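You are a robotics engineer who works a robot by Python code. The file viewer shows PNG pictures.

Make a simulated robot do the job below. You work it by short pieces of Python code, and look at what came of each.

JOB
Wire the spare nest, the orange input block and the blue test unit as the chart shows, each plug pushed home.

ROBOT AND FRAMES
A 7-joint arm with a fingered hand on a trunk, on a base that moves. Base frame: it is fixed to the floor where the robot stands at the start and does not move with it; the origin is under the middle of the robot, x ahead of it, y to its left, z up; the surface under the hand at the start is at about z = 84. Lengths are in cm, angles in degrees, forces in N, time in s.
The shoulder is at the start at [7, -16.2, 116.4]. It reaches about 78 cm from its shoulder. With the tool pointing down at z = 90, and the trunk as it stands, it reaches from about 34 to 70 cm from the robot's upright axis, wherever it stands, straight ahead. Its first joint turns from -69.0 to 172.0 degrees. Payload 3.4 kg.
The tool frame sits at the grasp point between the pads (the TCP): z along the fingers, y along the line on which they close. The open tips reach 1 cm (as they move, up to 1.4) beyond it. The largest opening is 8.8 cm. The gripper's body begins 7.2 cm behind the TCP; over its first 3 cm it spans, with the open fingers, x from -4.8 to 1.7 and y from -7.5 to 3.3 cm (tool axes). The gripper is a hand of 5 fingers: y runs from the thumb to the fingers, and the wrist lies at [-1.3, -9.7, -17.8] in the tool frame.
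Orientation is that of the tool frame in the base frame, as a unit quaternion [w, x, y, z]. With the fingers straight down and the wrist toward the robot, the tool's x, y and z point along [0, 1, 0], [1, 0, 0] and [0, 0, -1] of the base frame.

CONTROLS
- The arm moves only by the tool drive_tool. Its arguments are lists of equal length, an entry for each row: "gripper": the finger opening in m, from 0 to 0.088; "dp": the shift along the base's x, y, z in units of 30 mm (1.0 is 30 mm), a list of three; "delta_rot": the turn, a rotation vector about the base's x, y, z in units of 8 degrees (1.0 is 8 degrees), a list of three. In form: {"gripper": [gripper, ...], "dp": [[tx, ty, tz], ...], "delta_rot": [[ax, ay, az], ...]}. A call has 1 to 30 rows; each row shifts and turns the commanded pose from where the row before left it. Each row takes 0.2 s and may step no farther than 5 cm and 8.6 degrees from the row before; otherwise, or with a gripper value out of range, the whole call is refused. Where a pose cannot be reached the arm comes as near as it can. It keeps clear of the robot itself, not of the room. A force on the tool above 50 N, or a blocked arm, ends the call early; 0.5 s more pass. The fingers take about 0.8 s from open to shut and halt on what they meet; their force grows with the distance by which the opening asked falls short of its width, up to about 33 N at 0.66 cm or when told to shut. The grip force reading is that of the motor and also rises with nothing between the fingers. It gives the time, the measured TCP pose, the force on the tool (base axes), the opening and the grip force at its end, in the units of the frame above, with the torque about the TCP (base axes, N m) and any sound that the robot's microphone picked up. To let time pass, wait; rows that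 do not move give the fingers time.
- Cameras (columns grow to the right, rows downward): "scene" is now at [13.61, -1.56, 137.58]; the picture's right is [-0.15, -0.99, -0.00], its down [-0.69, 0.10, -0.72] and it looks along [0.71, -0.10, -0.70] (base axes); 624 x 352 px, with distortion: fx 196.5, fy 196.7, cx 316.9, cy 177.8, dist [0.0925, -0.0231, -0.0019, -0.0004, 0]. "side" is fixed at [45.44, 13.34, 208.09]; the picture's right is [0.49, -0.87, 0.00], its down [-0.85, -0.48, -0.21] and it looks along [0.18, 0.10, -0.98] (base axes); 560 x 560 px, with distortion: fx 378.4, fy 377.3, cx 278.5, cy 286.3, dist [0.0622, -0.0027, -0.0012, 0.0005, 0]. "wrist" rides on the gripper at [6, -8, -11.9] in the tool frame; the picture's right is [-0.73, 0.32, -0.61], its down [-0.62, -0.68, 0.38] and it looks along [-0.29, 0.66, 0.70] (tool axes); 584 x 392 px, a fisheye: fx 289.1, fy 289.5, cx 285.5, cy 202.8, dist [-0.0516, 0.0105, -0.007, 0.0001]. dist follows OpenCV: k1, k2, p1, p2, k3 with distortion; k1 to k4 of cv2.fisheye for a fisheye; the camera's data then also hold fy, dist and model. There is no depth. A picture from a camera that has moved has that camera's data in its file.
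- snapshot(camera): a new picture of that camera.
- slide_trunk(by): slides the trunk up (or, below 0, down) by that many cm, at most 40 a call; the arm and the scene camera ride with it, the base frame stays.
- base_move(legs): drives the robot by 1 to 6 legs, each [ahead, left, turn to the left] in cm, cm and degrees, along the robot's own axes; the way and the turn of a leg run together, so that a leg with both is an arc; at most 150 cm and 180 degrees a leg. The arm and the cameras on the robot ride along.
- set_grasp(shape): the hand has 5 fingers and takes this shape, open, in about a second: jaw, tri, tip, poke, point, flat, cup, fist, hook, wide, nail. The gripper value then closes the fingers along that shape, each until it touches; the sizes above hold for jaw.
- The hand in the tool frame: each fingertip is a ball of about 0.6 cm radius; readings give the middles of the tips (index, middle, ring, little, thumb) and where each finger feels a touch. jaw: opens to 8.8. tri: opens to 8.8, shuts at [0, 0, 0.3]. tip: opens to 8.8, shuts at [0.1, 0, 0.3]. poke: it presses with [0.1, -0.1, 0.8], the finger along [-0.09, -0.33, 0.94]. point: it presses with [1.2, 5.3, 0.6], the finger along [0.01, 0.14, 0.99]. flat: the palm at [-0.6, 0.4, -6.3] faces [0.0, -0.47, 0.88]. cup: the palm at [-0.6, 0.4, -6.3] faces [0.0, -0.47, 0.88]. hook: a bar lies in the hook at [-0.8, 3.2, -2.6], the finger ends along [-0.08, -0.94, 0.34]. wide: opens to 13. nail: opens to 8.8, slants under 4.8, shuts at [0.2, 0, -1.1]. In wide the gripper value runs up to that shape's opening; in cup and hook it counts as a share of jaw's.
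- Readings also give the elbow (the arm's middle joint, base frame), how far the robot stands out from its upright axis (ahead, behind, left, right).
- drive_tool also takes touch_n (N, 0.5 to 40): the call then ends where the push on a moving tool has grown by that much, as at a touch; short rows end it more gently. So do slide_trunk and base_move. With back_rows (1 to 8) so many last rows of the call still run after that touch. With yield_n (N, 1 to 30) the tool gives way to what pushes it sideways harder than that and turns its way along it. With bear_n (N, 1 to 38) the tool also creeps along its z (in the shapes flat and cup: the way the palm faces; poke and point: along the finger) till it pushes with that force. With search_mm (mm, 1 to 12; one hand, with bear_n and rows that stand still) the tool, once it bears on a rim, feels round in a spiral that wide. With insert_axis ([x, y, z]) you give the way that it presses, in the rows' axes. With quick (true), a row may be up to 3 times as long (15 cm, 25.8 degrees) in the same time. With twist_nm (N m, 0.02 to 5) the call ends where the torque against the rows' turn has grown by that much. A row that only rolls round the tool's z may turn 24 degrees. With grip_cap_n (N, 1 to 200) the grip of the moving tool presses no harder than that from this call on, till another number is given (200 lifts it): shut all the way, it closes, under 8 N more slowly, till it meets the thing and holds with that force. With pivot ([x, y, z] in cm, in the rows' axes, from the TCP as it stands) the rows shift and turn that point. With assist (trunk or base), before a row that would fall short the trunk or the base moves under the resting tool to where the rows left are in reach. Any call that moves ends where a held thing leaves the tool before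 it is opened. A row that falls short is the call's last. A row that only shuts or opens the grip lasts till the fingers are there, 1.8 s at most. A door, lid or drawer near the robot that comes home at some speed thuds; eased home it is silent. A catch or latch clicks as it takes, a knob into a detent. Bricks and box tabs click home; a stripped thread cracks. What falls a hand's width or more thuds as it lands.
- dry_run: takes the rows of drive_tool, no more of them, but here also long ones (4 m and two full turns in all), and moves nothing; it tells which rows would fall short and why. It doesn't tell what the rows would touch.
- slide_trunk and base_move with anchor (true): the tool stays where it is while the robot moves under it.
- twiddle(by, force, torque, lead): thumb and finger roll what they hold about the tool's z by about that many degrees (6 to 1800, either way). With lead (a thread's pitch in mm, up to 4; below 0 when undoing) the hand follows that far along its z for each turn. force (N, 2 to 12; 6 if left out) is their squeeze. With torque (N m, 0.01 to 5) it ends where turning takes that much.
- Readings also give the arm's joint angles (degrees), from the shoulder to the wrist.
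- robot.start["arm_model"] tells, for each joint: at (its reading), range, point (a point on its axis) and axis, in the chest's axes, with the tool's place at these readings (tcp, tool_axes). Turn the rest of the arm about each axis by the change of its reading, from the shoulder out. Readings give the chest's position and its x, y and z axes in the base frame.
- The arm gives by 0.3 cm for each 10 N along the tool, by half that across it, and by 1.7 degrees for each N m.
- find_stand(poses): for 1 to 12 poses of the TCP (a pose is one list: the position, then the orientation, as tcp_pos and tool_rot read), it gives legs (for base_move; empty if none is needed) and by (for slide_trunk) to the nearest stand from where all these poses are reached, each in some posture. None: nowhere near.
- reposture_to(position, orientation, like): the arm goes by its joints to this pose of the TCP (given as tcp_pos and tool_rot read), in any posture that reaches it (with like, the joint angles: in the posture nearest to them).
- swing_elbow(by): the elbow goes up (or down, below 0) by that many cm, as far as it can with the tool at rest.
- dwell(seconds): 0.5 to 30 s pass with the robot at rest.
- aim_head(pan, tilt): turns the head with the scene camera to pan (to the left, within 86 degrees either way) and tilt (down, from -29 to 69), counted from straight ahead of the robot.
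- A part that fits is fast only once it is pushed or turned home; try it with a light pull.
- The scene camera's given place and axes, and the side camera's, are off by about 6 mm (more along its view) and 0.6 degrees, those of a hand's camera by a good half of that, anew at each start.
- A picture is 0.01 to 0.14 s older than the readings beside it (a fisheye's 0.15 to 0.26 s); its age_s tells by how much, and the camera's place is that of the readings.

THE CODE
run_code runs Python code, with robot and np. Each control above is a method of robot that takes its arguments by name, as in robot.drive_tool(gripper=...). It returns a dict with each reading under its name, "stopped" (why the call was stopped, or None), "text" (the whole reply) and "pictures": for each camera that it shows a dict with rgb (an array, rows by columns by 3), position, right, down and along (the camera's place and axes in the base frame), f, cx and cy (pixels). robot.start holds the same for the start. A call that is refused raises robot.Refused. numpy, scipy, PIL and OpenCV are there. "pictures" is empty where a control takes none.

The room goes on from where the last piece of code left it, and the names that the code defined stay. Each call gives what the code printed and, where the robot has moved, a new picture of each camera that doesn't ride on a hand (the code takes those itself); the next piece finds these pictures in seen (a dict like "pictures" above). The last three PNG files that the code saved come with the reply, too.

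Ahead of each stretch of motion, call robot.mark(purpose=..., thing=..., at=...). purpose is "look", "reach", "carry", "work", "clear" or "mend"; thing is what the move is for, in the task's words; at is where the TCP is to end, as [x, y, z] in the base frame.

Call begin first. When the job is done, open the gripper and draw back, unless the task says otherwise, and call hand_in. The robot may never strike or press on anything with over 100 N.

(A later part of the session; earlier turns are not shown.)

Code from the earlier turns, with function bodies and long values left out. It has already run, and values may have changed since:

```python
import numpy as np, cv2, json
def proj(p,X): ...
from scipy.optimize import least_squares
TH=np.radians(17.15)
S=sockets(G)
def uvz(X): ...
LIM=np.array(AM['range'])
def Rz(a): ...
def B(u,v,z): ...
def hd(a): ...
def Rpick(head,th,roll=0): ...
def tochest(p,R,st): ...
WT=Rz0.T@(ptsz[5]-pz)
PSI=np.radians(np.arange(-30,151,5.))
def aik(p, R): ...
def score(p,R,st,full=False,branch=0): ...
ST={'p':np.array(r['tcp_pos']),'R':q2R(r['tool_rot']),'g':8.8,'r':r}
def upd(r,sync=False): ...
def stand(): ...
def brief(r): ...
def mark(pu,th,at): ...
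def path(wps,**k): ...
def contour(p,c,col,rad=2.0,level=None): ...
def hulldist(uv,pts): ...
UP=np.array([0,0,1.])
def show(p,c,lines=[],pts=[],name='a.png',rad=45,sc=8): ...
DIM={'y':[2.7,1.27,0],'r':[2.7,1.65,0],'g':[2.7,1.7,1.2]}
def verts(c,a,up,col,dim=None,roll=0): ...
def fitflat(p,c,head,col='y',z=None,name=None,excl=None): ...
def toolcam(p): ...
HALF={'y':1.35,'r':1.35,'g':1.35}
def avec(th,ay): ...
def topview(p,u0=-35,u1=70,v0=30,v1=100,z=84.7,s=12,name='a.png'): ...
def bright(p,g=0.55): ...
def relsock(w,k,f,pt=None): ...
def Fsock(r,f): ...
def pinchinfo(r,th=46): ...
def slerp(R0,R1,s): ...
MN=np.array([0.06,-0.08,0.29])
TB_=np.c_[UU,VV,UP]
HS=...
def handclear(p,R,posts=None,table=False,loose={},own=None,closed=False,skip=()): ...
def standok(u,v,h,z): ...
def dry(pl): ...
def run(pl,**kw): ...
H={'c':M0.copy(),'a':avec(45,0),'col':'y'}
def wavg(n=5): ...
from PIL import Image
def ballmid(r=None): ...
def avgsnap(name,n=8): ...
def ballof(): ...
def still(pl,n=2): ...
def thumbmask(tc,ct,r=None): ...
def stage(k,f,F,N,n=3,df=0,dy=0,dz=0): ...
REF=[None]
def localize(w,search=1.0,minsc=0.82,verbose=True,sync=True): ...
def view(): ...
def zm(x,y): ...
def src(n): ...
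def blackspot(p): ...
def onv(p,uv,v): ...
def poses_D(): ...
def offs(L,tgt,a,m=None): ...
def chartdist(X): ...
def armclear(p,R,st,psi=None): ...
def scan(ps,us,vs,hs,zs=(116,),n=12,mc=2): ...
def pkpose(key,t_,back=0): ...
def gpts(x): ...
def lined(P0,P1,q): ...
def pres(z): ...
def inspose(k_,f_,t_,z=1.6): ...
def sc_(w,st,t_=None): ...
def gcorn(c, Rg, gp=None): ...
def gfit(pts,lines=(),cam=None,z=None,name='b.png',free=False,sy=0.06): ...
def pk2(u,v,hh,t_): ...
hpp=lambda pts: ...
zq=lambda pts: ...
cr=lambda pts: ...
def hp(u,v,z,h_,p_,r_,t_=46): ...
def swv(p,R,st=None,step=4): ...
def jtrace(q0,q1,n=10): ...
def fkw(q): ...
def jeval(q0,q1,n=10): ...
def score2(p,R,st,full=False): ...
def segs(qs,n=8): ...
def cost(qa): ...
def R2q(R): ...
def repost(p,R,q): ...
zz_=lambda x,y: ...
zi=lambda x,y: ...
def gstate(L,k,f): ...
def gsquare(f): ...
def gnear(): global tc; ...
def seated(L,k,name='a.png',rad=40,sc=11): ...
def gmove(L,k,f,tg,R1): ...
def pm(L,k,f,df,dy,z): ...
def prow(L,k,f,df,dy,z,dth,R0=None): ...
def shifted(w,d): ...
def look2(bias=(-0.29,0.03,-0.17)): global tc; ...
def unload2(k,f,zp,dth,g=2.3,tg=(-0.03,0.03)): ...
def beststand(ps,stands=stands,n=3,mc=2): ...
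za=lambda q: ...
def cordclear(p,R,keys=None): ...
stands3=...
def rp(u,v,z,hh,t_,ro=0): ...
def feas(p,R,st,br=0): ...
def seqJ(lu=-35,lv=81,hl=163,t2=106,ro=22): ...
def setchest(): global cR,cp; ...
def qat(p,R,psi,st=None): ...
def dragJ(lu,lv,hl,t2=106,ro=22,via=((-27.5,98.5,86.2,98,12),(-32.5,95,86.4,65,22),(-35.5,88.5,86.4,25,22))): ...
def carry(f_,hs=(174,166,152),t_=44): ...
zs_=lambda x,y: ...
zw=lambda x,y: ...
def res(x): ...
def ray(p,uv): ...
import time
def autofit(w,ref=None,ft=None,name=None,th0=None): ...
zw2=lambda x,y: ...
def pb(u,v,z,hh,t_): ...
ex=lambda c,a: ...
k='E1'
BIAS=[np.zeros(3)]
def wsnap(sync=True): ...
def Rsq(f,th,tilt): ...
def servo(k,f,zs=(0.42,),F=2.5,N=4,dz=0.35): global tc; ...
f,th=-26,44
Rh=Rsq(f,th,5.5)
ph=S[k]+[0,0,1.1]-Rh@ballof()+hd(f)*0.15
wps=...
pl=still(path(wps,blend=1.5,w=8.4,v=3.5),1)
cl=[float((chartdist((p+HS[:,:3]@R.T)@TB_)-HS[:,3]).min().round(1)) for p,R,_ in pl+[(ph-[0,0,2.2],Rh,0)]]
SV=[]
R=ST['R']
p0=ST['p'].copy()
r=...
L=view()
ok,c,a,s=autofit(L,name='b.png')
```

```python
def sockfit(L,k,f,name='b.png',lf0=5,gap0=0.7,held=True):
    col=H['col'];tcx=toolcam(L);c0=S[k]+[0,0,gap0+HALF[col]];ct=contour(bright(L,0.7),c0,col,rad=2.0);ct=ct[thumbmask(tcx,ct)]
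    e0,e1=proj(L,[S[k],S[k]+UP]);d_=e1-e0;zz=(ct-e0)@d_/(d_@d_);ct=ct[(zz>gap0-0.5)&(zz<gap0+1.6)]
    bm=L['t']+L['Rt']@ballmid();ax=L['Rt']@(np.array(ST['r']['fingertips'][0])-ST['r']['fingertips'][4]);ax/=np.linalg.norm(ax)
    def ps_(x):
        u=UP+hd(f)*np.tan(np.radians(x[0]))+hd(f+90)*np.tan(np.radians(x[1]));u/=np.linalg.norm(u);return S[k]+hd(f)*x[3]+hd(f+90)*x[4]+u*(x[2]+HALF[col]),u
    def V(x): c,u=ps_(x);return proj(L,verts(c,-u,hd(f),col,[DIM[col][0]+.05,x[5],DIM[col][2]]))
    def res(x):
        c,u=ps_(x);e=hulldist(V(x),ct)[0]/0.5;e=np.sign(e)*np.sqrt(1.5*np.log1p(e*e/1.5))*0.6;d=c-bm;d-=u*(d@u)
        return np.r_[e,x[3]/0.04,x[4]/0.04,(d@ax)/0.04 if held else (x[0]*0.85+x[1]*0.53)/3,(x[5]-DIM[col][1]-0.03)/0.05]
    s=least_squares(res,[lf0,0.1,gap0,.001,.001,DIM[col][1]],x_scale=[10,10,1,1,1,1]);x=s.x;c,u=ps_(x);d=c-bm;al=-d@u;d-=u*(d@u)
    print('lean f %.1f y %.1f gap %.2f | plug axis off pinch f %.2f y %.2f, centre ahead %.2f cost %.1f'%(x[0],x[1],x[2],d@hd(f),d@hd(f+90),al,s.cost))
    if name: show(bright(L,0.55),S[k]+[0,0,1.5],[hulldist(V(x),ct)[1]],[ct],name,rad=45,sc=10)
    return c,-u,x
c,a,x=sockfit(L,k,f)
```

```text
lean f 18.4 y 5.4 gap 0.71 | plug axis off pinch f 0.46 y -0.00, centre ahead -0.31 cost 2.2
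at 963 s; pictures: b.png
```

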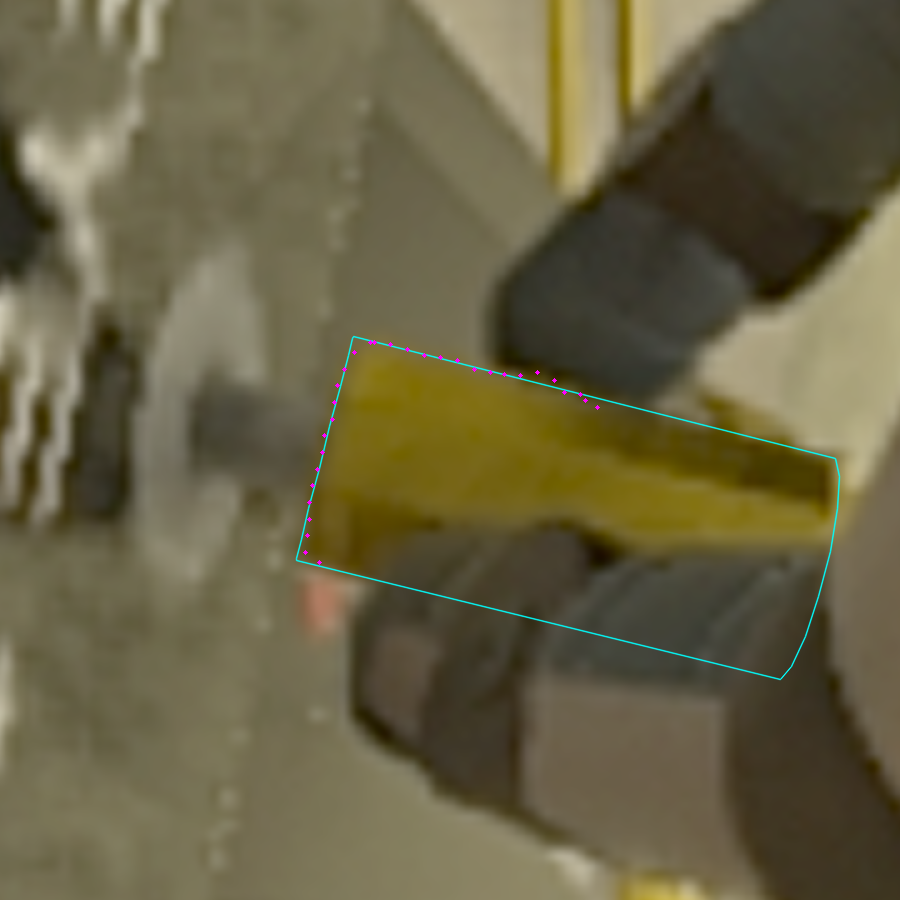

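```python
d=relsock(L,k,f,ballmid());print(d)
rw=[prow(L,k,f,d[0]-0.5*s_,d[1]-0.1*s_,d[2]+0.07*min(1,s_*1.5),4*s_) for s_ in (0.5,1,1)]
print([(chartdist((p+HS[:,:3]@R.T)@TB_)-HS[:,3]).min().round(1) for p,R,_ in rw],uvz(rw[-1][1]@avec(48,0)),uvz(ST['R']@avec(48,0)))
r=run(rw,grip_cap_n=4.2);pinchinfo(r,48);L=localize(wavg(2));print(Fsock(r,f),relsock(L,k,f,ballmid()))
c,a,x=sockfit(L,k,f)
```

```text
[0.08 0.16 1.81]
[np.float64(1.9), np.float64(1.6), np.float64(1.6)] [-0.08  0.04 -1.  ] [-0.11 -0.02 -0.99]
t 964.3 uvz [-24.31  74.42  89.5 ] err [-0.13 -0.45  0.2 ] [ 0.38  0.26 -0.1 ] F [0.3, 0.8, -1.1] open 0.02 1.7 q [-39.  29.  -4. 131. -32. -45.   6.] stop stopped in row 3: the held thing left the tool; the commanded pose is now the measured one
   | joints allow a turn about the tool's z of: [20.0, -90.0]
   | stopped in row 3: the held thing left the tool; the commanded pose is now the measured one
rings ['E1', 'I1'] letters 5 shift uvz [-0.04 -0.06  0.03] rot [-0.01 -0.5   0.04] rms px 0.43
[ 0.17  0.84 -1.1 ] [-0.6  -0.16  1.88]
lean f 51.1 y -68.1 gap 0.42 | plug axis off pinch f 0.84 y -0.26, centre ahead -1.24 cost 54.2
at 964 s; pictures: scene, side, b.png
```

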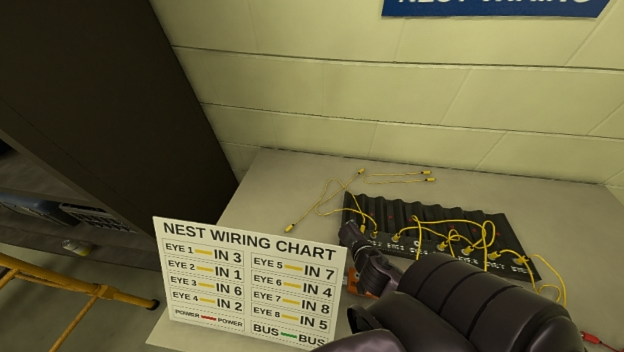

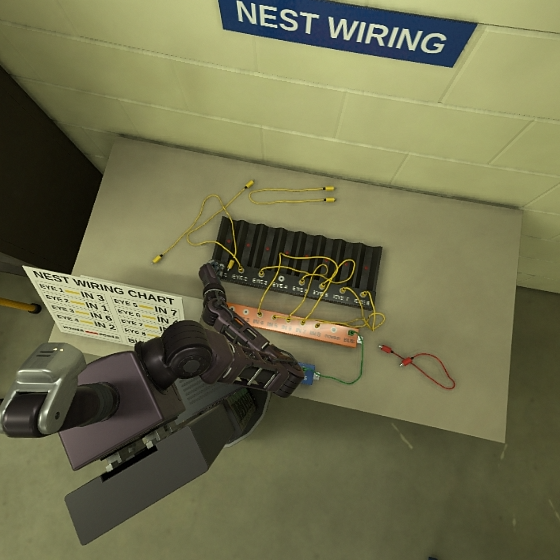

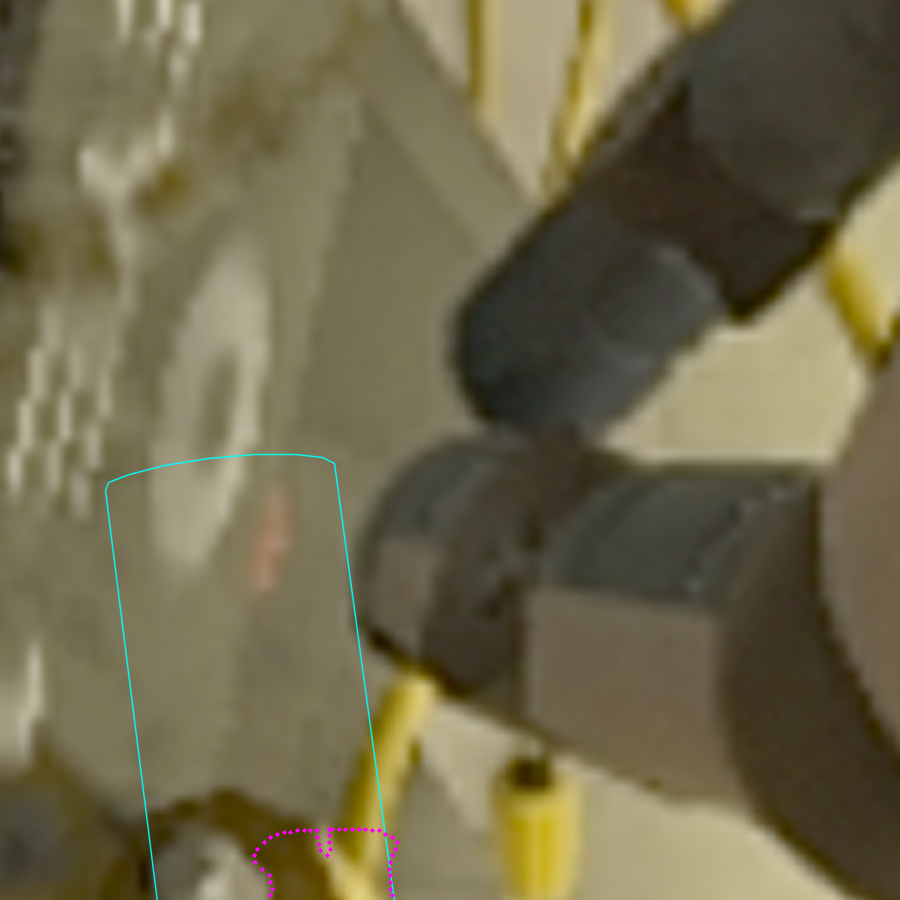

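```python
ps=avgsnap('side',8);pc=avgsnap('scene',8)
topview(ps,u0=-55,u1=0,v0=62,v1=113,z=86.5,s=18,name='a.png')
REF[0]=SV[0][0];L=localize(wavg(5));Image.fromarray(cv2.resize(bright(L,0.6)['rgb'],None,fx=2,fy=2,interpolation=cv2.INTER_CUBIC)).save('c.png')
show(bright(pc,0.8),B(-28,86,87),name='b.png',rad=55,sc=8)
```

```text
rings ['E1', 'I1'] letters 5 shift uvz [-0.04 -0.06  0.03] rot [-0.01 -0.5   0.04] rms px 0.43
at 964 s; pictures: a.png, c.png, b.png
```

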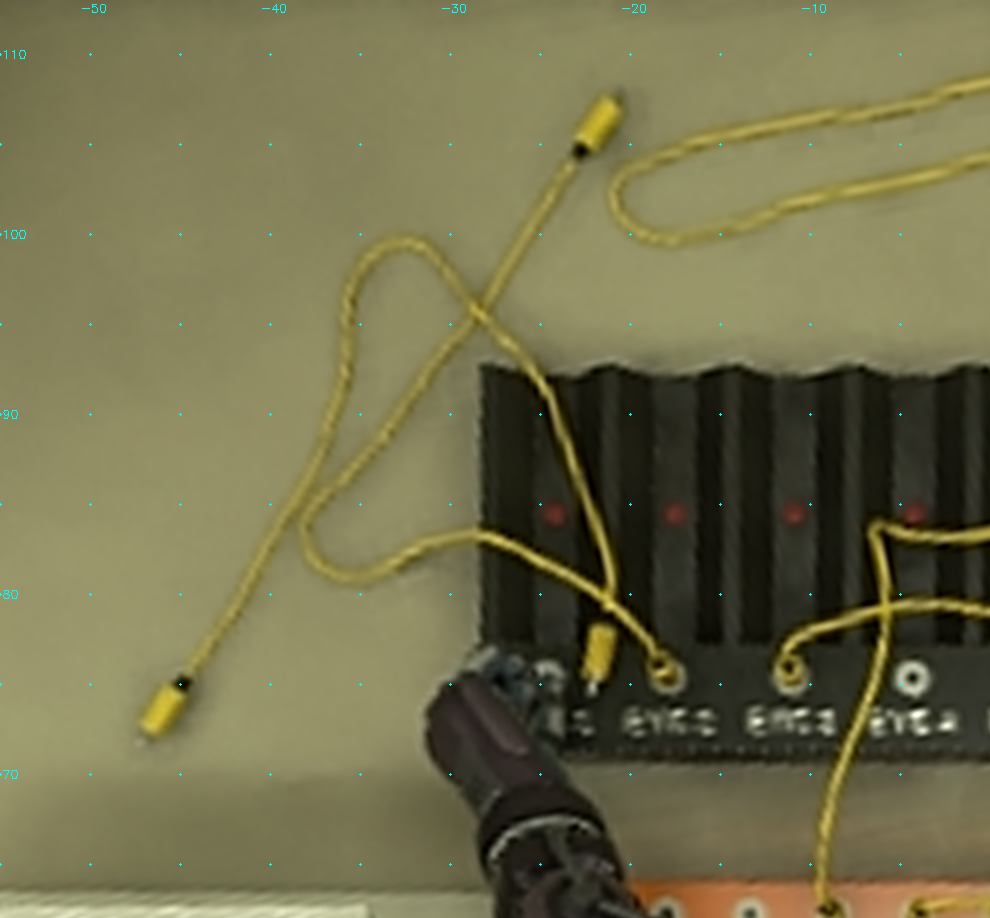

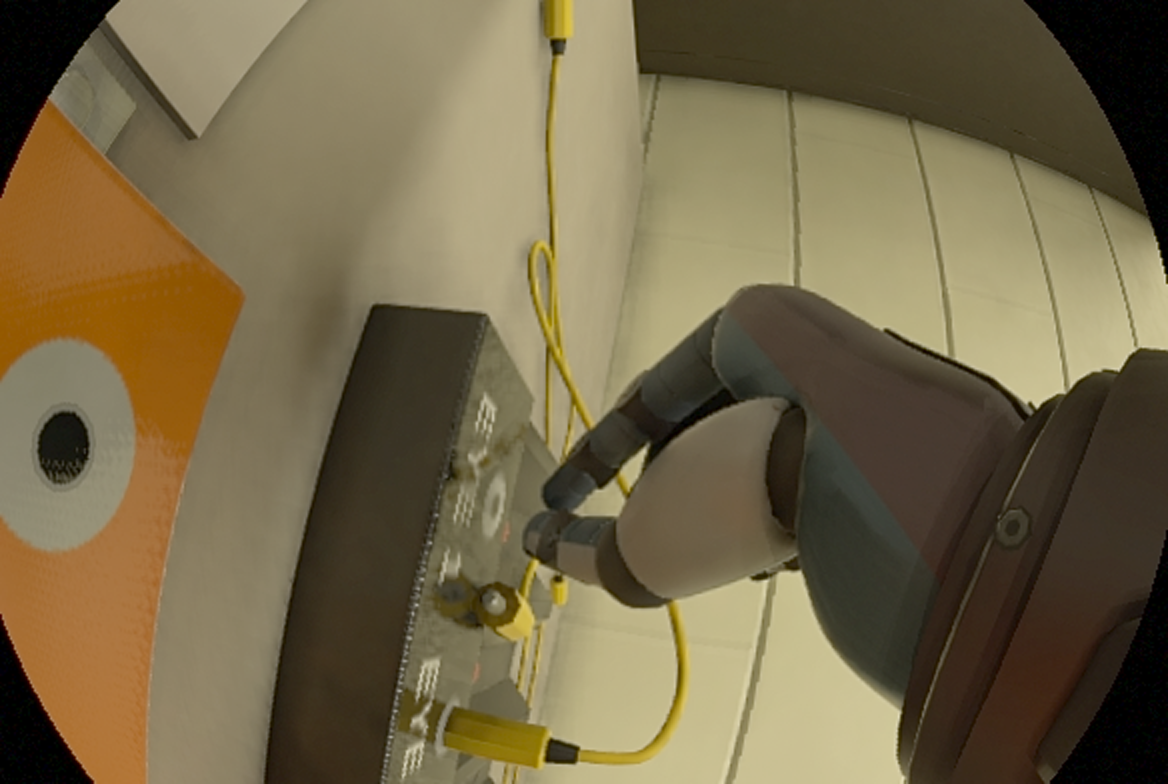

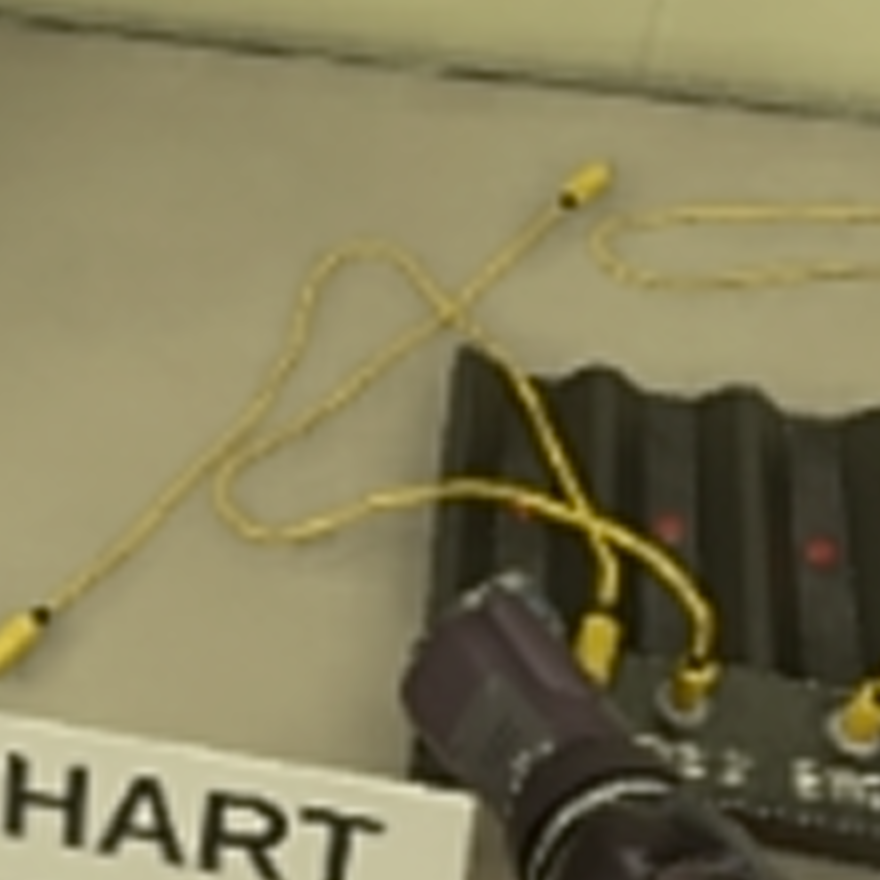

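```python
REF[0]=None;L=localize(wavg(5))
c0=B(-21.5,76.5,87.8);C_,h_,e=fitflat(ps,c0,168,'y',name='a.png');print(uvz(C_),h_,e)
show(bright(L,0.5),c0,[hulldist(proj(L,verts(C_,hd(h_),UP,'y')),np.zeros((1,2)))[1]],[proj(L,C_+hd(h_)*2.02)],name='b.png',rad=40,sc=11)
st=stand()
def pinchp(u,v,z,h_,p_,r_,t_): return hp(u,v,z,h_,p_,r_,t_)
for q in ((-21.5,76.3,87.8,168,0,0,46),(-22.5,74.5,90,172,15,10,46),(-23.5,74,92,178,40,45,45),(-24.3,74.5,92,182,68,80,44),(-24.5,75.2,90.6,184,90,96,44),(-24.5,75.2,88.5,184,90,96,44)):
    p,R=hp(*q);fe=feas(p,R,st);print(q,'wrist',uvz(p+R@WT).round(0),(fe[0][0],fe[-1][0],fe[len(fe)//2][1]) if fe else None,round(score(p,R,st)),handclear(p,R,closed=True),cordclear(p,R))
```

```text
rings ['E1', 'I1'] letters 0 shift uvz [-0.02 -0.09  0.02] rot [ 0.01 -0.01  0.02] rms px 0.02
[-21.44  76.61  87.8 ] 169.39187169640843 0.3329280125359033
(-21.5, 76.3, 87.8, 168, 0, 0, 46) wrist [ -9.  87. 100.] (70, 110, [13, 68, -46, 66, 141, -70, -63]) 11 (-0.1, 'itip/2') [('J', 'imcp', -0.4)]
(-22.5, 74.5, 90, 172, 15, 10, 46) wrist [-10.  83. 103.] (55, 105, [-17, 68, -9, 87, 129, -61, -67]) 23 (1.2, 'tip/8') [('J', 'tmcp', -1.2)]
(-23.5, 74, 92, 178, 40, 45, 45) wrist [ -8.  83. 102.] (65, 95, [-19, 66, -8, 84, 144, -72, -118]) 10 (2.2, 'tmcp/8') [('J', 'tmcp', -0.8)]
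(-24.3, 74.5, 92, 182, 68, 80, 44) wrist [-12.  87. 102.] None -3 (3.8, 'tmcp/8') [('J', 'tmcp', -1.0)]
(-24.5, 75.2, 90.6, 184, 90, 96, 44) wrist [-15.  87. 104.] (110, 119, [74, 73, -123, 81, 152, -70, 167]) 4 (2.7, 'itip/2') [('J', 'tmcp', -0.7)]
(-24.5, 75.2, 88.5, 184, 90, 96, 44) wrist [-15.  87. 102.] (110, 125, [73, 70, -127, 77, 157, -68, 162]) 4 (0.6, 'itip/2') [('J', 'palm', -1.3)]
at 964 s; pictures: a.png, b.png
```

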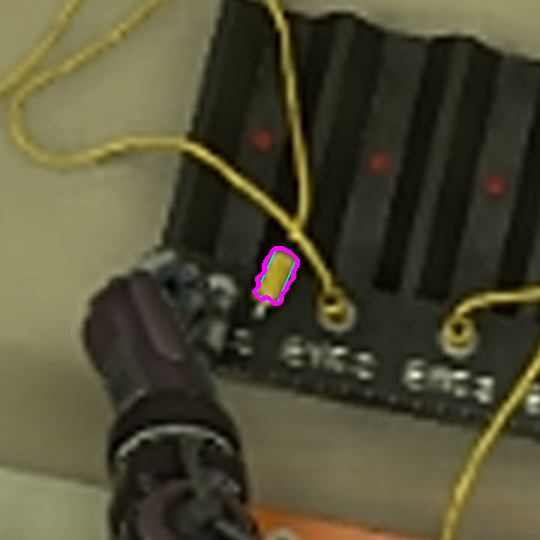

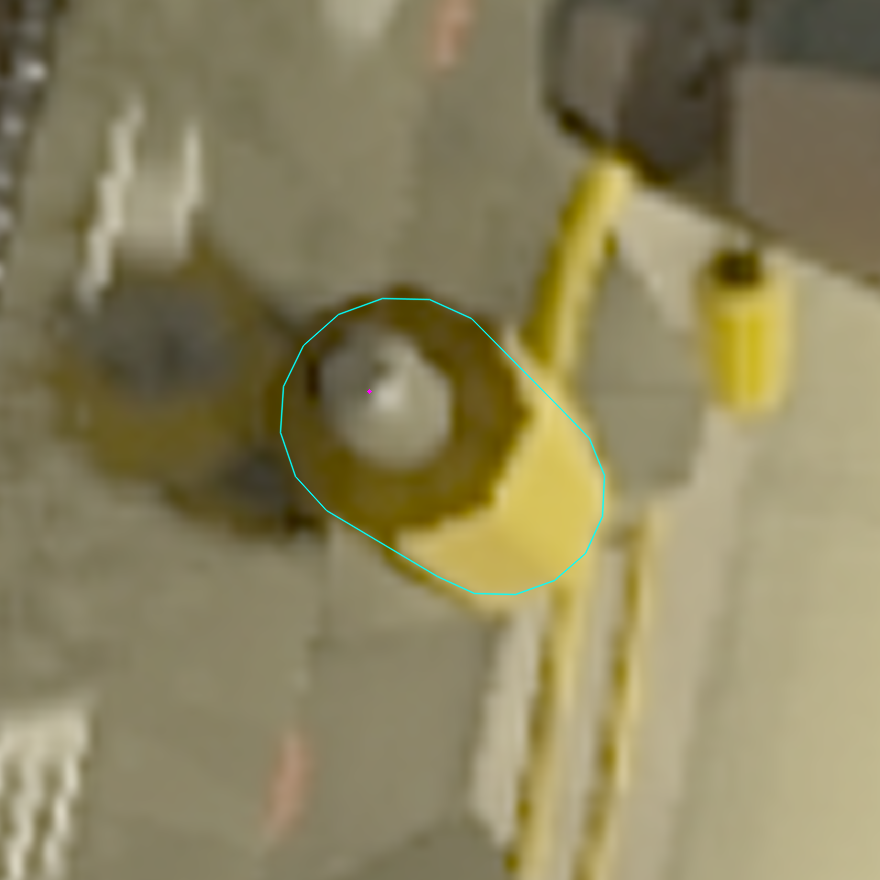

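```python
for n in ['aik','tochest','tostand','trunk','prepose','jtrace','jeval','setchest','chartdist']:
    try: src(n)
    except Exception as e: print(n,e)
print(np.degrees(PSI)[[0,1,-1]],len(PSI),sorted(set(s_[0] for s_ in stands3)),sorted(set(s_[1] for s_ in stands3)),sorted(set(s_[2] for s_ in stands3)),sorted(set(s_[3] for s_ in stands3)))
```

```text
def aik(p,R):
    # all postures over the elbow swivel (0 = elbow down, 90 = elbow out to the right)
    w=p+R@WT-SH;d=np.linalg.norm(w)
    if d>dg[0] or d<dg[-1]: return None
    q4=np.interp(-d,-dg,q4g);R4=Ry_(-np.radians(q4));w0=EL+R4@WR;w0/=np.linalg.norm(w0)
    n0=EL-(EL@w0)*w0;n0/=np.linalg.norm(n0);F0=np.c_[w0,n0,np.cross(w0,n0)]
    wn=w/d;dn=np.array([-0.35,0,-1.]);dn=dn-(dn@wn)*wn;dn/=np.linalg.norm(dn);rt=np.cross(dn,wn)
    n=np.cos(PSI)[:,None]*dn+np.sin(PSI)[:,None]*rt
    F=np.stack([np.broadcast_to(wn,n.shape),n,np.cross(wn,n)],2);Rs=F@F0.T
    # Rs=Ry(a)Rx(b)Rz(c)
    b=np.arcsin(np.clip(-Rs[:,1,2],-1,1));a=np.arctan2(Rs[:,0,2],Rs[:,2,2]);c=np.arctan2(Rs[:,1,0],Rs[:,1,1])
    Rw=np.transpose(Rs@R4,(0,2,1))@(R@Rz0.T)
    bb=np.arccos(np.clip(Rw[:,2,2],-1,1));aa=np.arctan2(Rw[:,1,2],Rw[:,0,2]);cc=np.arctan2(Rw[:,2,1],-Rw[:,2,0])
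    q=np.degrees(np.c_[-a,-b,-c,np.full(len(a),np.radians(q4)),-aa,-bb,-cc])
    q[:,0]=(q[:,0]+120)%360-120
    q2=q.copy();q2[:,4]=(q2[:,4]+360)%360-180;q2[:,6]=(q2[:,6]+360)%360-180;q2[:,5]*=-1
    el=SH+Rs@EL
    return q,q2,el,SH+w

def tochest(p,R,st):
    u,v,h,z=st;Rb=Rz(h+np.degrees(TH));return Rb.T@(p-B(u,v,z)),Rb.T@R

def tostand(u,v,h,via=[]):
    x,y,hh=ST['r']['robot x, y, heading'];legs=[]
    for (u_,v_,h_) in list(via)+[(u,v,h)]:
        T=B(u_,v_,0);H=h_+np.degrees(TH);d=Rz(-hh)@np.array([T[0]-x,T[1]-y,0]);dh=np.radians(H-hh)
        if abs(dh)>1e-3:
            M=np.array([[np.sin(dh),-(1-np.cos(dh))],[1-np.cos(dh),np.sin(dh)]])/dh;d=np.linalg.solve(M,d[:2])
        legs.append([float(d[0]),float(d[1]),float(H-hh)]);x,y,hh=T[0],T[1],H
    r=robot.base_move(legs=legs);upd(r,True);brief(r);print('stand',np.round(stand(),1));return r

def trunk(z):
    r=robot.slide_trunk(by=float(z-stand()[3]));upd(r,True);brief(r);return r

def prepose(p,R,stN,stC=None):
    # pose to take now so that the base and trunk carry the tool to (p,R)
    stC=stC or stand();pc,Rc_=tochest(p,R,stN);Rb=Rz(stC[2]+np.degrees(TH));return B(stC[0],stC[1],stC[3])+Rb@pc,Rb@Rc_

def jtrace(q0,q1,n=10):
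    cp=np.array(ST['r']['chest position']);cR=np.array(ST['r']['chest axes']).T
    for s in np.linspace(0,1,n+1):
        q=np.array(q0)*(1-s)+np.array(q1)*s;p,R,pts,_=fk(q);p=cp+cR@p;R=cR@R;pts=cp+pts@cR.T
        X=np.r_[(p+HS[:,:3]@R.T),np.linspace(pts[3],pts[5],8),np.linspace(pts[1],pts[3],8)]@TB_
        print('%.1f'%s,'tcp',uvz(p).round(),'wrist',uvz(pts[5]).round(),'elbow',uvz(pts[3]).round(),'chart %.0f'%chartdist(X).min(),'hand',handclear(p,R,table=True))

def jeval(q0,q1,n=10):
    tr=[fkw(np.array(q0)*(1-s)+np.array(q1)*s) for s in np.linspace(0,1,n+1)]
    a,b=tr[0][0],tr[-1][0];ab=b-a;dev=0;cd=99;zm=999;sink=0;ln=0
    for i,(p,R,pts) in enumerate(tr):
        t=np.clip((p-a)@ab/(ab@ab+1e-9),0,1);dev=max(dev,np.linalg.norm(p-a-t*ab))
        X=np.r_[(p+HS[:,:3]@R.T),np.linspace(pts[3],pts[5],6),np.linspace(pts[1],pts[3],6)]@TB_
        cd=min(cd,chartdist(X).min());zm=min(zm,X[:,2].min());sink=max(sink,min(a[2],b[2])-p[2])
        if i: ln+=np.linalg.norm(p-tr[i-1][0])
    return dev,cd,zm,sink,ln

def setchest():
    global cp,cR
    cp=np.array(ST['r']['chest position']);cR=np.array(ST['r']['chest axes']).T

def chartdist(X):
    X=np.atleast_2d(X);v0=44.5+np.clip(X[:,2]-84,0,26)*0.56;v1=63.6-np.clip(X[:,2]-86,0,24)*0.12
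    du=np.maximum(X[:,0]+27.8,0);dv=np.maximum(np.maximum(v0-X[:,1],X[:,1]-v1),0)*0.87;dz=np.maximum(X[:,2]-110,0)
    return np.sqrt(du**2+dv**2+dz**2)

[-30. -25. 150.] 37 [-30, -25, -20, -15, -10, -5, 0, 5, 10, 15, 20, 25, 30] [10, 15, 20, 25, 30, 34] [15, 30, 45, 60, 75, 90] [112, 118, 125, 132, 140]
at 964 s; pictures: none, as the robot has not moved
```

```python
def seqscore(ps_,st,br=0,full=False,dpsi=2):
    Q=[];M=[]
    for p,R in ps_:
        o=aik(*tochest(p,R,st))
        if o is None: return (-99,None) if full else -99
        q=o[br];el=o[2];w=o[3];m=np.minimum(q-LIM[:,0],LIM[:,1]-q);m[:,3]=np.minimum(q[:,3]-28,LIM[3,1]-q[:,3]+2);m=m.min(1)
        m=np.minimum(m,(el[:,2]+st[3]-103)*3);m=np.minimum(m,(-el[:,1]-16+np.maximum(el[:,0]-22,0))*2+5);m=np.minimum(m,(np.hypot(w[0]-5,w[1])-24)*3)
        if m.max()<-5 and not full: return -20
        Q.append(q);M.append(np.minimum(m,30))
    n=len(PSI);best=M[0];bk=[];near_=np.abs(np.arange(n)[:,None]-np.arange(n)[None])<=dpsi
    for i in range(1,len(Q)):
        okk=near_&(np.abs(Q[i][:,None]-Q[i-1][None]).max(2)<50);c=np.where(okk,best[None]-0.01*np.abs(np.arange(n)[:,None]-np.arange(n)[None]),-99);j=c.argmax(1);best=np.minimum(c.max(1),M[i]);bk.append(j)
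    if not full: return float(best.max())
    j=int(best.argmax());out=[]
    for i in range(len(Q)-1,-1,-1):
        out.append((int(round(np.degrees(PSI[j]))),Q[i][j].round().astype(int).tolist()))
        if i: j=bk[i-1][j]
    return float(best.max()),out[::-1]
def densify(ws,n=2):
    out=[]
    for (p0,R0),(p1,R1) in zip(ws[:-1],ws[1:]):
        for s_ in np.arange(n)/n: out.append((p0+(p1-p0)*s_,slerp(R0,R1,s_)))
    return out+[ws[-1]]
def rank(ps_,sts,n=6,br=0):
    res=sorted(((round(seqscore(ps_,s_,br),1),s_) for s_ in sts),reverse=True)[:n]
    return [(m,s_,min(armclear(p,R,s_) for p,R in ps_)) for m,s_ in res]
t0=time.time()
for ff in (100,88):
    ws=[hp(*q) for q in ((-21.5,76.3,87.8,169,0,0,46),(-22.5,74.5,90,171,18,12,46),(-23.5,74,92,175,45,45,45),(-24.3,74.5,92,180,70,ff-20,44),(-24.5,75.2,89.5,180,90,ff,44))]
    dn=densify(ws);print(ff,rank(dn,stands3),time.time()-t0)
print(seqscore(dn,stand(),full=True))
```

```text
100 [(15.6, (-5, 34, 30, 118), 19.5), (15.3, (0, 34, 30, 118), 19.5), (15.0, (5, 34, 30, 118), 19.5), (14.9, (-10, 34, 30, 118), 19.5), (14.4, (0, 30, 45, 118), 19.5), (13.8, (-5, 34, 30, 125), 19.5)] 1.803468942642212
88 [(24.4, (-5, 34, 30, 125), 19.1), (24.3, (0, 34, 30, 125), 19.1), (23.4, (5, 34, 30, 125), 19.1), (22.7, (-10, 34, 30, 125), 19.1), (22.5, (5, 30, 45, 125), 19.1), (21.7, (0, 30, 45, 125), 19.1)] 3.7054977416992188
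(2.0114727264358976, [(100, [26, 70, -67, 66, 151, -67, -68]), (90, [0, 72, -33, 79, 140, -61, -69]), (85, [-21, 70, -9, 89, 134, -56, -73]), (85, [-26, 70, -5, 90, 141, -58, -98]), (85, [-27, 69, -4, 89, 147, -63, -123]), (90, [-17, 73, -17, 87, 150, -66, -142]), (95, [-3, 77, -34, 86, 151, -68, -160]), (85, [-5, 71, -24, 85, 136, -74, -163]), (80, [-4, 68, -21, 85, 125, -77, -170])])
at 964 s; pictures: none, as the robot has not moved
```

```python
def route(ff): return densify([hp(*q) for q in ((-21.5,76.3,87.8,169,0,0,46),(-22.5,74.5,90,171,18,12,46),(-23.5,74,92,175,45,45,45),(-24.3,74.5,92,180,70,ff-20,44),(-24.5,75.2,89.5,180,90,ff,44))])
dn=route(96)
sts=[(u,v,h_,z) for u in (-14,-10,-6,-2) for v,h_ in ((34,30),(32,38),(34,22),(31,42)) for z in (120,124,128) if standok(u,v,h_,z)]
for x_ in rank(dn,sts,10): print(x_)
print([ (s_,round(seqscore(dn,s_))) for s_ in sts if s_[3]==128])
print(seqscore(dn,(-8,34,30,122),full=True))
print(ST['r']['stands out'],stand())
```

```text
(19.0, (-6, 34, 30, 120), 19.4)
(18.8, (-2, 32, 38, 120), 19.4)
(18.7, (-10, 34, 30, 120), 19.4)
(18.3, (-2, 34, 30, 124), 19.4)
(18.3, (-2, 34, 22, 120), 19.4)
(18.1, (-6, 34, 30, 124), 19.4)
(17.9, (-2, 31, 42, 120), 19.4)
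(17.7, (-2, 34, 30, 120), 19.4)
(17.7, (-6, 34, 22, 120), 19.4)
(17.6, (-6, 32, 38, 120), 19.4)
[((-14, 34, 30, 128), 12), ((-14, 32, 38, 128), 9), ((-14, 34, 22, 128), 10), ((-14, 31, 42, 128), 9), ((-10, 34, 30, 128), 14), ((-10, 32, 38, 128), 11), ((-10, 34, 22, 128), 12), ((-10, 31, 42, 128), 11), ((-6, 34, 30, 128), 15), ((-6, 32, 38, 128), 13), ((-6, 34, 22, 128), 12), ((-6, 31, 42, 128), 12), ((-2, 34, 30, 128), 16), ((-2, 32, 38, 128), 14), ((-2, 34, 22, 128), 12), ((-2, 31, 42, 128), 13)]
(17.611158008387896, [(95, [64, 49, -94, 82, 141, -48, -37]), (95, [66, 53, -95, 92, 134, -38, -38]), (95, [67, 56, -96, 101, 126, -30, -38]), (95, [66, 57, -96, 104, 138, -27, -70]), (85, [51, 58, -77, 104, 136, -34, -92]), (85, [54, 54, -79, 97, 142, -46, -115]), (85, [57, 51, -80, 91, 141, -57, -134]), (90, [64, 48, -89, 88, 140, -60, -145]), (90, [65, 46, -89, 87, 132, -63, -151])])
[34.3, 26.1, 26.1, 38.0] (np.float64(-26.512128944516277), np.float64(30.849433039025897), np.float64(40.25), 128.36)
at 964 s; pictures: none, as the robot has not moved
```

```python
g=2.1
wps=[hp(-22.8,72.5,92.3,156,62,0,46)+(g,),hp(-22.3,72.5,95.3,164,25,0,47)+(g,),hp(-22,73.5,96,167,4,0,48)+(g,)]
pl=path(wps,blend=2)
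print([float((chartdist((p+HS[:,:3]@R.T)@TB_)-HS[:,3]).min().round(1)) for p,R,_ in pl],[(i,cordclear(p,R)) for i,(p,R,_) in enumerate(pl) if cordclear(p,R)],min(handclear(p,R) for p,R,_ in pl[1:]))
assert dry(pl)
print(seqscore([wps[-1][:2]],(-6,34,30,126),full=True))
mark('mend','yellow plug that toppled on the nest bar',wps[-1][0]);r=run(pl)
def legsto(u,v,h):
    x,y,hh=ST['r']['robot x, y, heading'];T=B(u,v,0);H_=h+np.degrees(TH);d=Rz(-hh)@np.array([T[0]-x,T[1]-y,0]);dh=np.radians(H_-hh)
    if abs(dh)>1e-3: d=np.linalg.solve(np.array([[np.sin(dh),-(1-np.cos(dh))],[1-np.cos(dh),np.sin(dh)]])/dh,d[:2])
    return [[float(d[0]),float(d[1]),float(H_-hh)]]
r=robot.base_move(legs=legsto(-6,33.7,30),anchor=True);upd(r,True);brief(r);print(np.round(stand(),1))
ps=avgsnap('side',5);topview(ps,u0=-55,u1=0,v0=62,v1=113,z=86.5,s=16,name='a.png')
REF[0]=None;BIAS[0]=np.zeros(3);L=localize(wavg(4));Image.fromarray(cv2.resize(bright(L,0.7)['rgb'],None,fx=2,fy=2,interpolation=cv2.INTER_CUBIC)).save('c.png')
```

```text
[1.9, 2.5, 3.5, 4.7, 5.7, 6.6, 7.7, 8.4, 9.1, 9.1, 9.2, 9.5, 9.8, 9.9, 10.0] [] (1.8, 'ttip/2')
(30.0, [(80, [54, 51, -73, 99, 109, -47, -7])])
t 968.6 uvz [-21.59  73.73  96.5 ] err [ 0.12 -0.34  0.34] [0.1  0.32 0.05] F [-1.0, -0.4, -0.4] open 2.12 0.1 q [-34.  71.  13.  99. 125. -64. -41.] stop None
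   | joints allow a turn about the tool's z of: [170.0, -30.0]
t 973.3 uvz [-21.54  73.73  96.54] err [0. 0. 0.] [0. 0. 0.] F [0.6, 0.3, 0.0] open 2.12 0.1 q [ 29.  38. -36.  97.  89. -69.  -5.] stop None
[ -5.8  34.   30.2 128.4]
rings ['I1', 'I2'] letters 0 shift uvz [-0.15  0.18 -0.1 ] rot [ 0.04 -0.05 -0.01] rms px 0.09
at 973 s; pictures: scene, side, a.png, c.png
```

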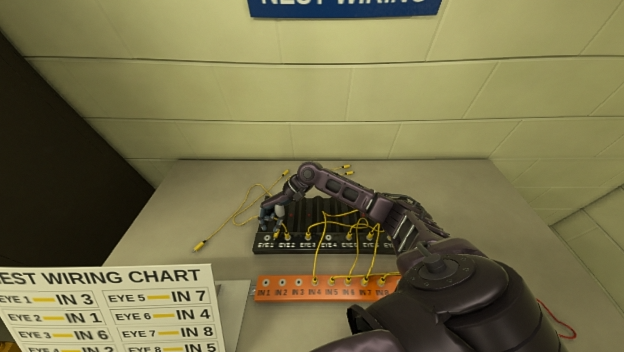

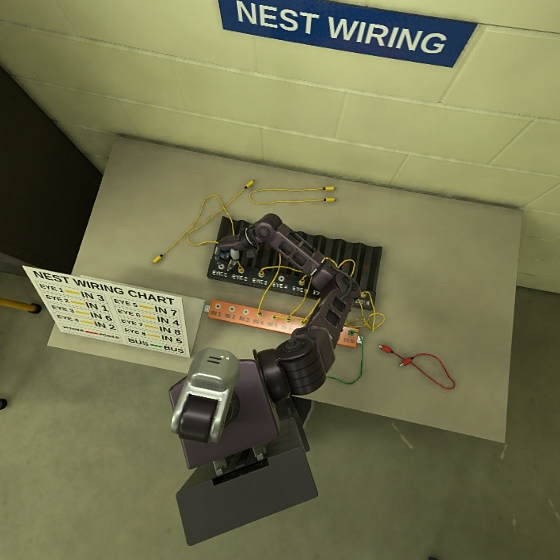

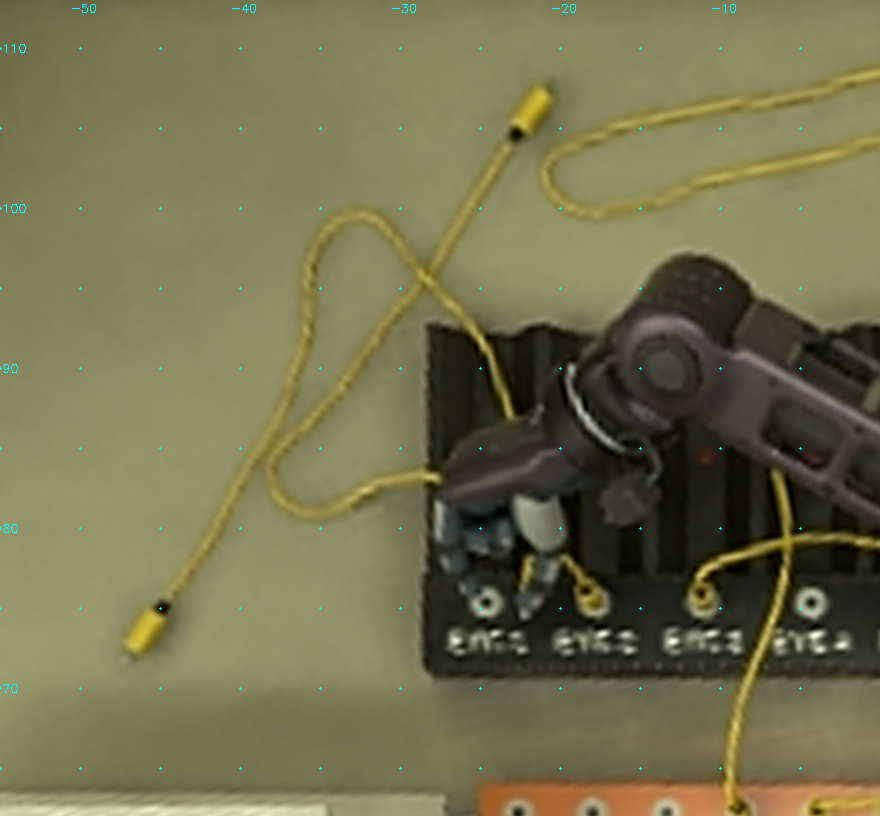

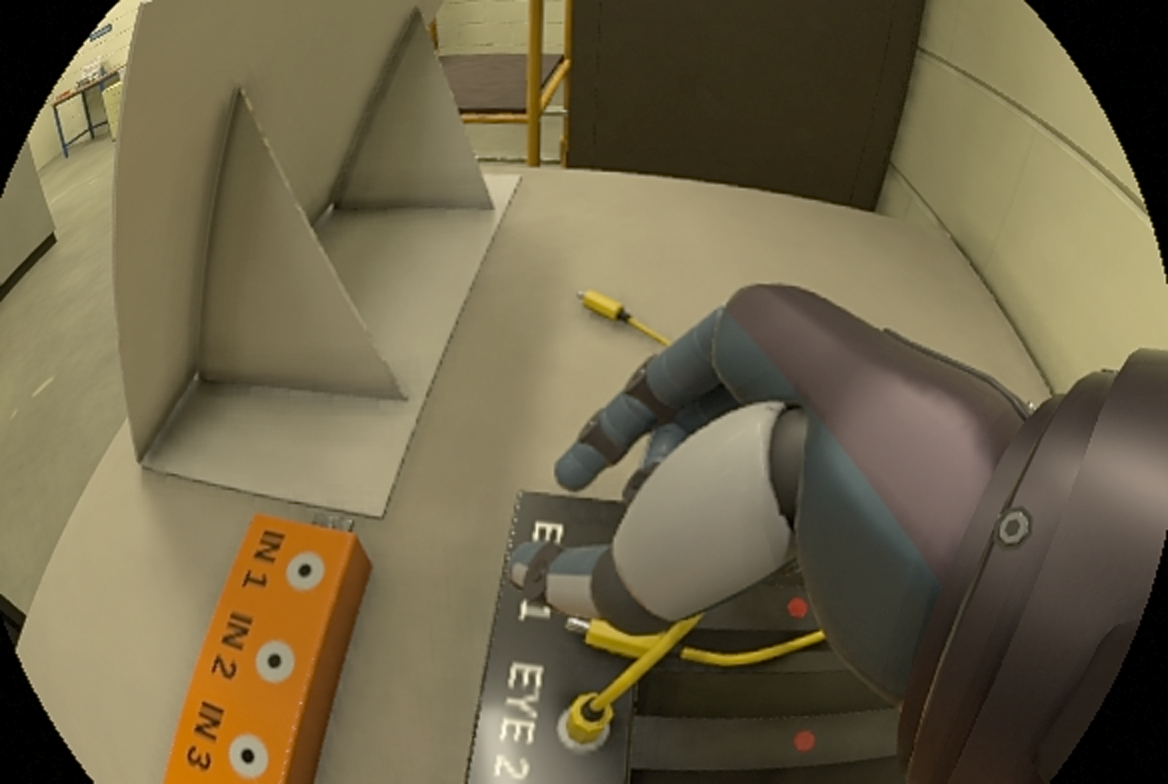

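```python
th=45;h=169.4;C=B(-21.44,76.61,87.8);Rp=Rpick(h,th);pp=C-hd(h)*0.15-Rp@MN
pl=still(path([(pp+B(-0.3,-1.8,0)+[0,0,3.6],Rp,g),(pp+B(0,-0.3,0)+[0,0,1.3],Rp,g)],blend=1,v=2))
print(dry(pl),[handclear(p,R) for p,R,_ in pl][-3:],ST['r']['elbow'])
rt=[(pp,Rp,g)]+[hp(*q)+(0,) for q in ((-22.5,74.5,90,171,18,12,46),(-23.5,74,92,175,45,45,45),(-24.3,74.5,92,180,70,76,44),(-24.5,75.2,90.5,180,90,96,44),(-24.5,75.2,88.5,180,90,96,44))]
pl2=path(rt,p0=pl[-1][0],R0=Rp,blend=1.5,w=8.4);print(len(pl2),dry(pl+pl2));print(seqscore(route(96),stand(),full=True))
o=aik(*tochest(ST['p'],ST['R'],stand()));print([(int(np.degrees(PSI[i])),round(float(o[2][i,2]+stand()[3]),1),o[0][i].round().astype(int).tolist()) for i in range(len(PSI)) if 40<np.degrees(PSI[i])<110][::2])
```

```text
True [(0.5, 'ttip/8'), (0.5, 'ttip/8'), (0.5, 'ttip/8')] [70.46, 8.17, 107.49]
20 True
(15.089165383886893, [(85, [51, 39, -81, 67, 132, -53, -40]), (85, [50, 44, -80, 79, 125, -43, -41]), (85, [49, 47, -80, 90, 117, -34, -40]), (85, [47, 49, -79, 92, 128, -32, -71]), (80, [41, 49, -71, 92, 133, -36, -98]), (80, [45, 45, -73, 85, 137, -49, -121]), (85, [52, 42, -81, 79, 141, -58, -142]), (90, [58, 40, -89, 75, 139, -60, -152]), (85, [55, 37, -83, 74, 127, -66, -157])])
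[(45, 106.1, [27, 35, -30, 96, 86, -74, -7]), (55, 108.5, [32, 40, -40, 96, 93, -66, -7]), (65, 111.1, [39, 45, -52, 96, 99, -59, -8]), (75, 113.9, [47, 48, -66, 96, 106, -51, -10]), (85, 116.9, [57, 50, -81, 96, 115, -43, -14]), (95, 119.9, [68, 51, -96, 96, 126, -37, -20]), (105, 122.7, [78, 49, -111, 96, 140, -31, -30])]
at 973 s; pictures: scene, side
```

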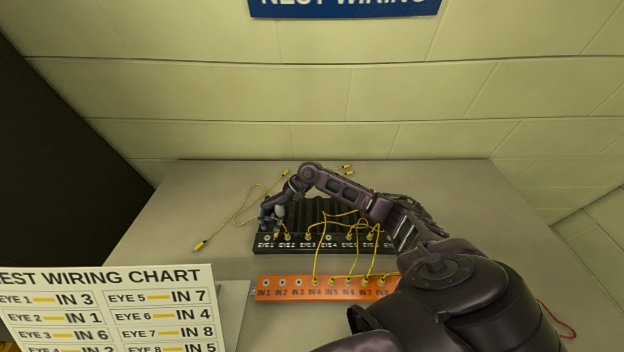

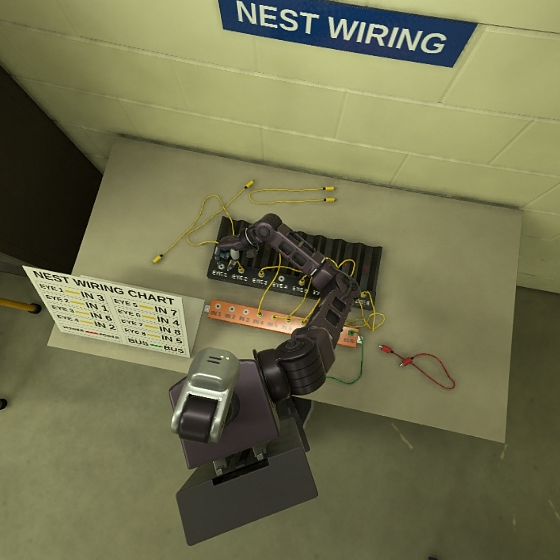

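```python
mark('reach','yellow plug',pp)
r=robot.swing_elbow(by=9);upd(r,True);brief(r)
L=localize(wavg(2))
pl=still(path([(pp+B(-0.3,-1.8,0)+[0,0,3.6],Rp,g),(pp+B(-0.05,-0.3,0)+[0,0,1.3],Rp,g)],blend=1,v=2))
r=run(pl,touch_n=4)
L=localize(wavg(4));tc=toolcam(L)
show(bright(L,0.6),C,[hulldist(proj(L,verts(C,hd(h),UP,'y')),np.zeros((1,2)))[1]],[proj(L,[C+hd(h)*2.02,C-hd(h)*2.35])],name='a.png',rad=55,sc=8)
Image.fromarray(cv2.resize(bright(L,0.7)['rgb'],None,fx=2,fy=2,interpolation=cv2.INTER_CUBIC)).save('c.png')
```

```text
t 974.8 uvz [-21.47  73.74  96.45] err [0. 0. 0.] [0. 0. 0.] F [-0.9, -0.2, 0.0] open 2.12 0.1 q [ 55.  50. -78.  97. 112. -44. -11.] stop None
rings ['I1', 'I2'] letters 0 shift uvz [-0.35  0.14 -0.02] rot [ 0.03 -0.01 -0.03] rms px 0.04
t 978.7 uvz [-21.06  76.24  89.53] err [-0.33 -0.55  0.27] [-0.17  0.    0.23] F [-0.9, 0.4, 1.4] open 2.16 0.1 q [ 47.  40. -71.  71. 123. -56. -33.] stop None
   | mean force: [-0.93, 0.44, 1.11]
   | joints allow a turn about the tool's z of: [140.0, -30.0]
rings ['I1', 'I2', 'I3'] letters 0 shift uvz [-0.3   0.13 -0.09] rot [ 0.03 -0.03 -0.02] rms px 0.03
at 979 s; pictures: scene, side, a.png, c.png
```

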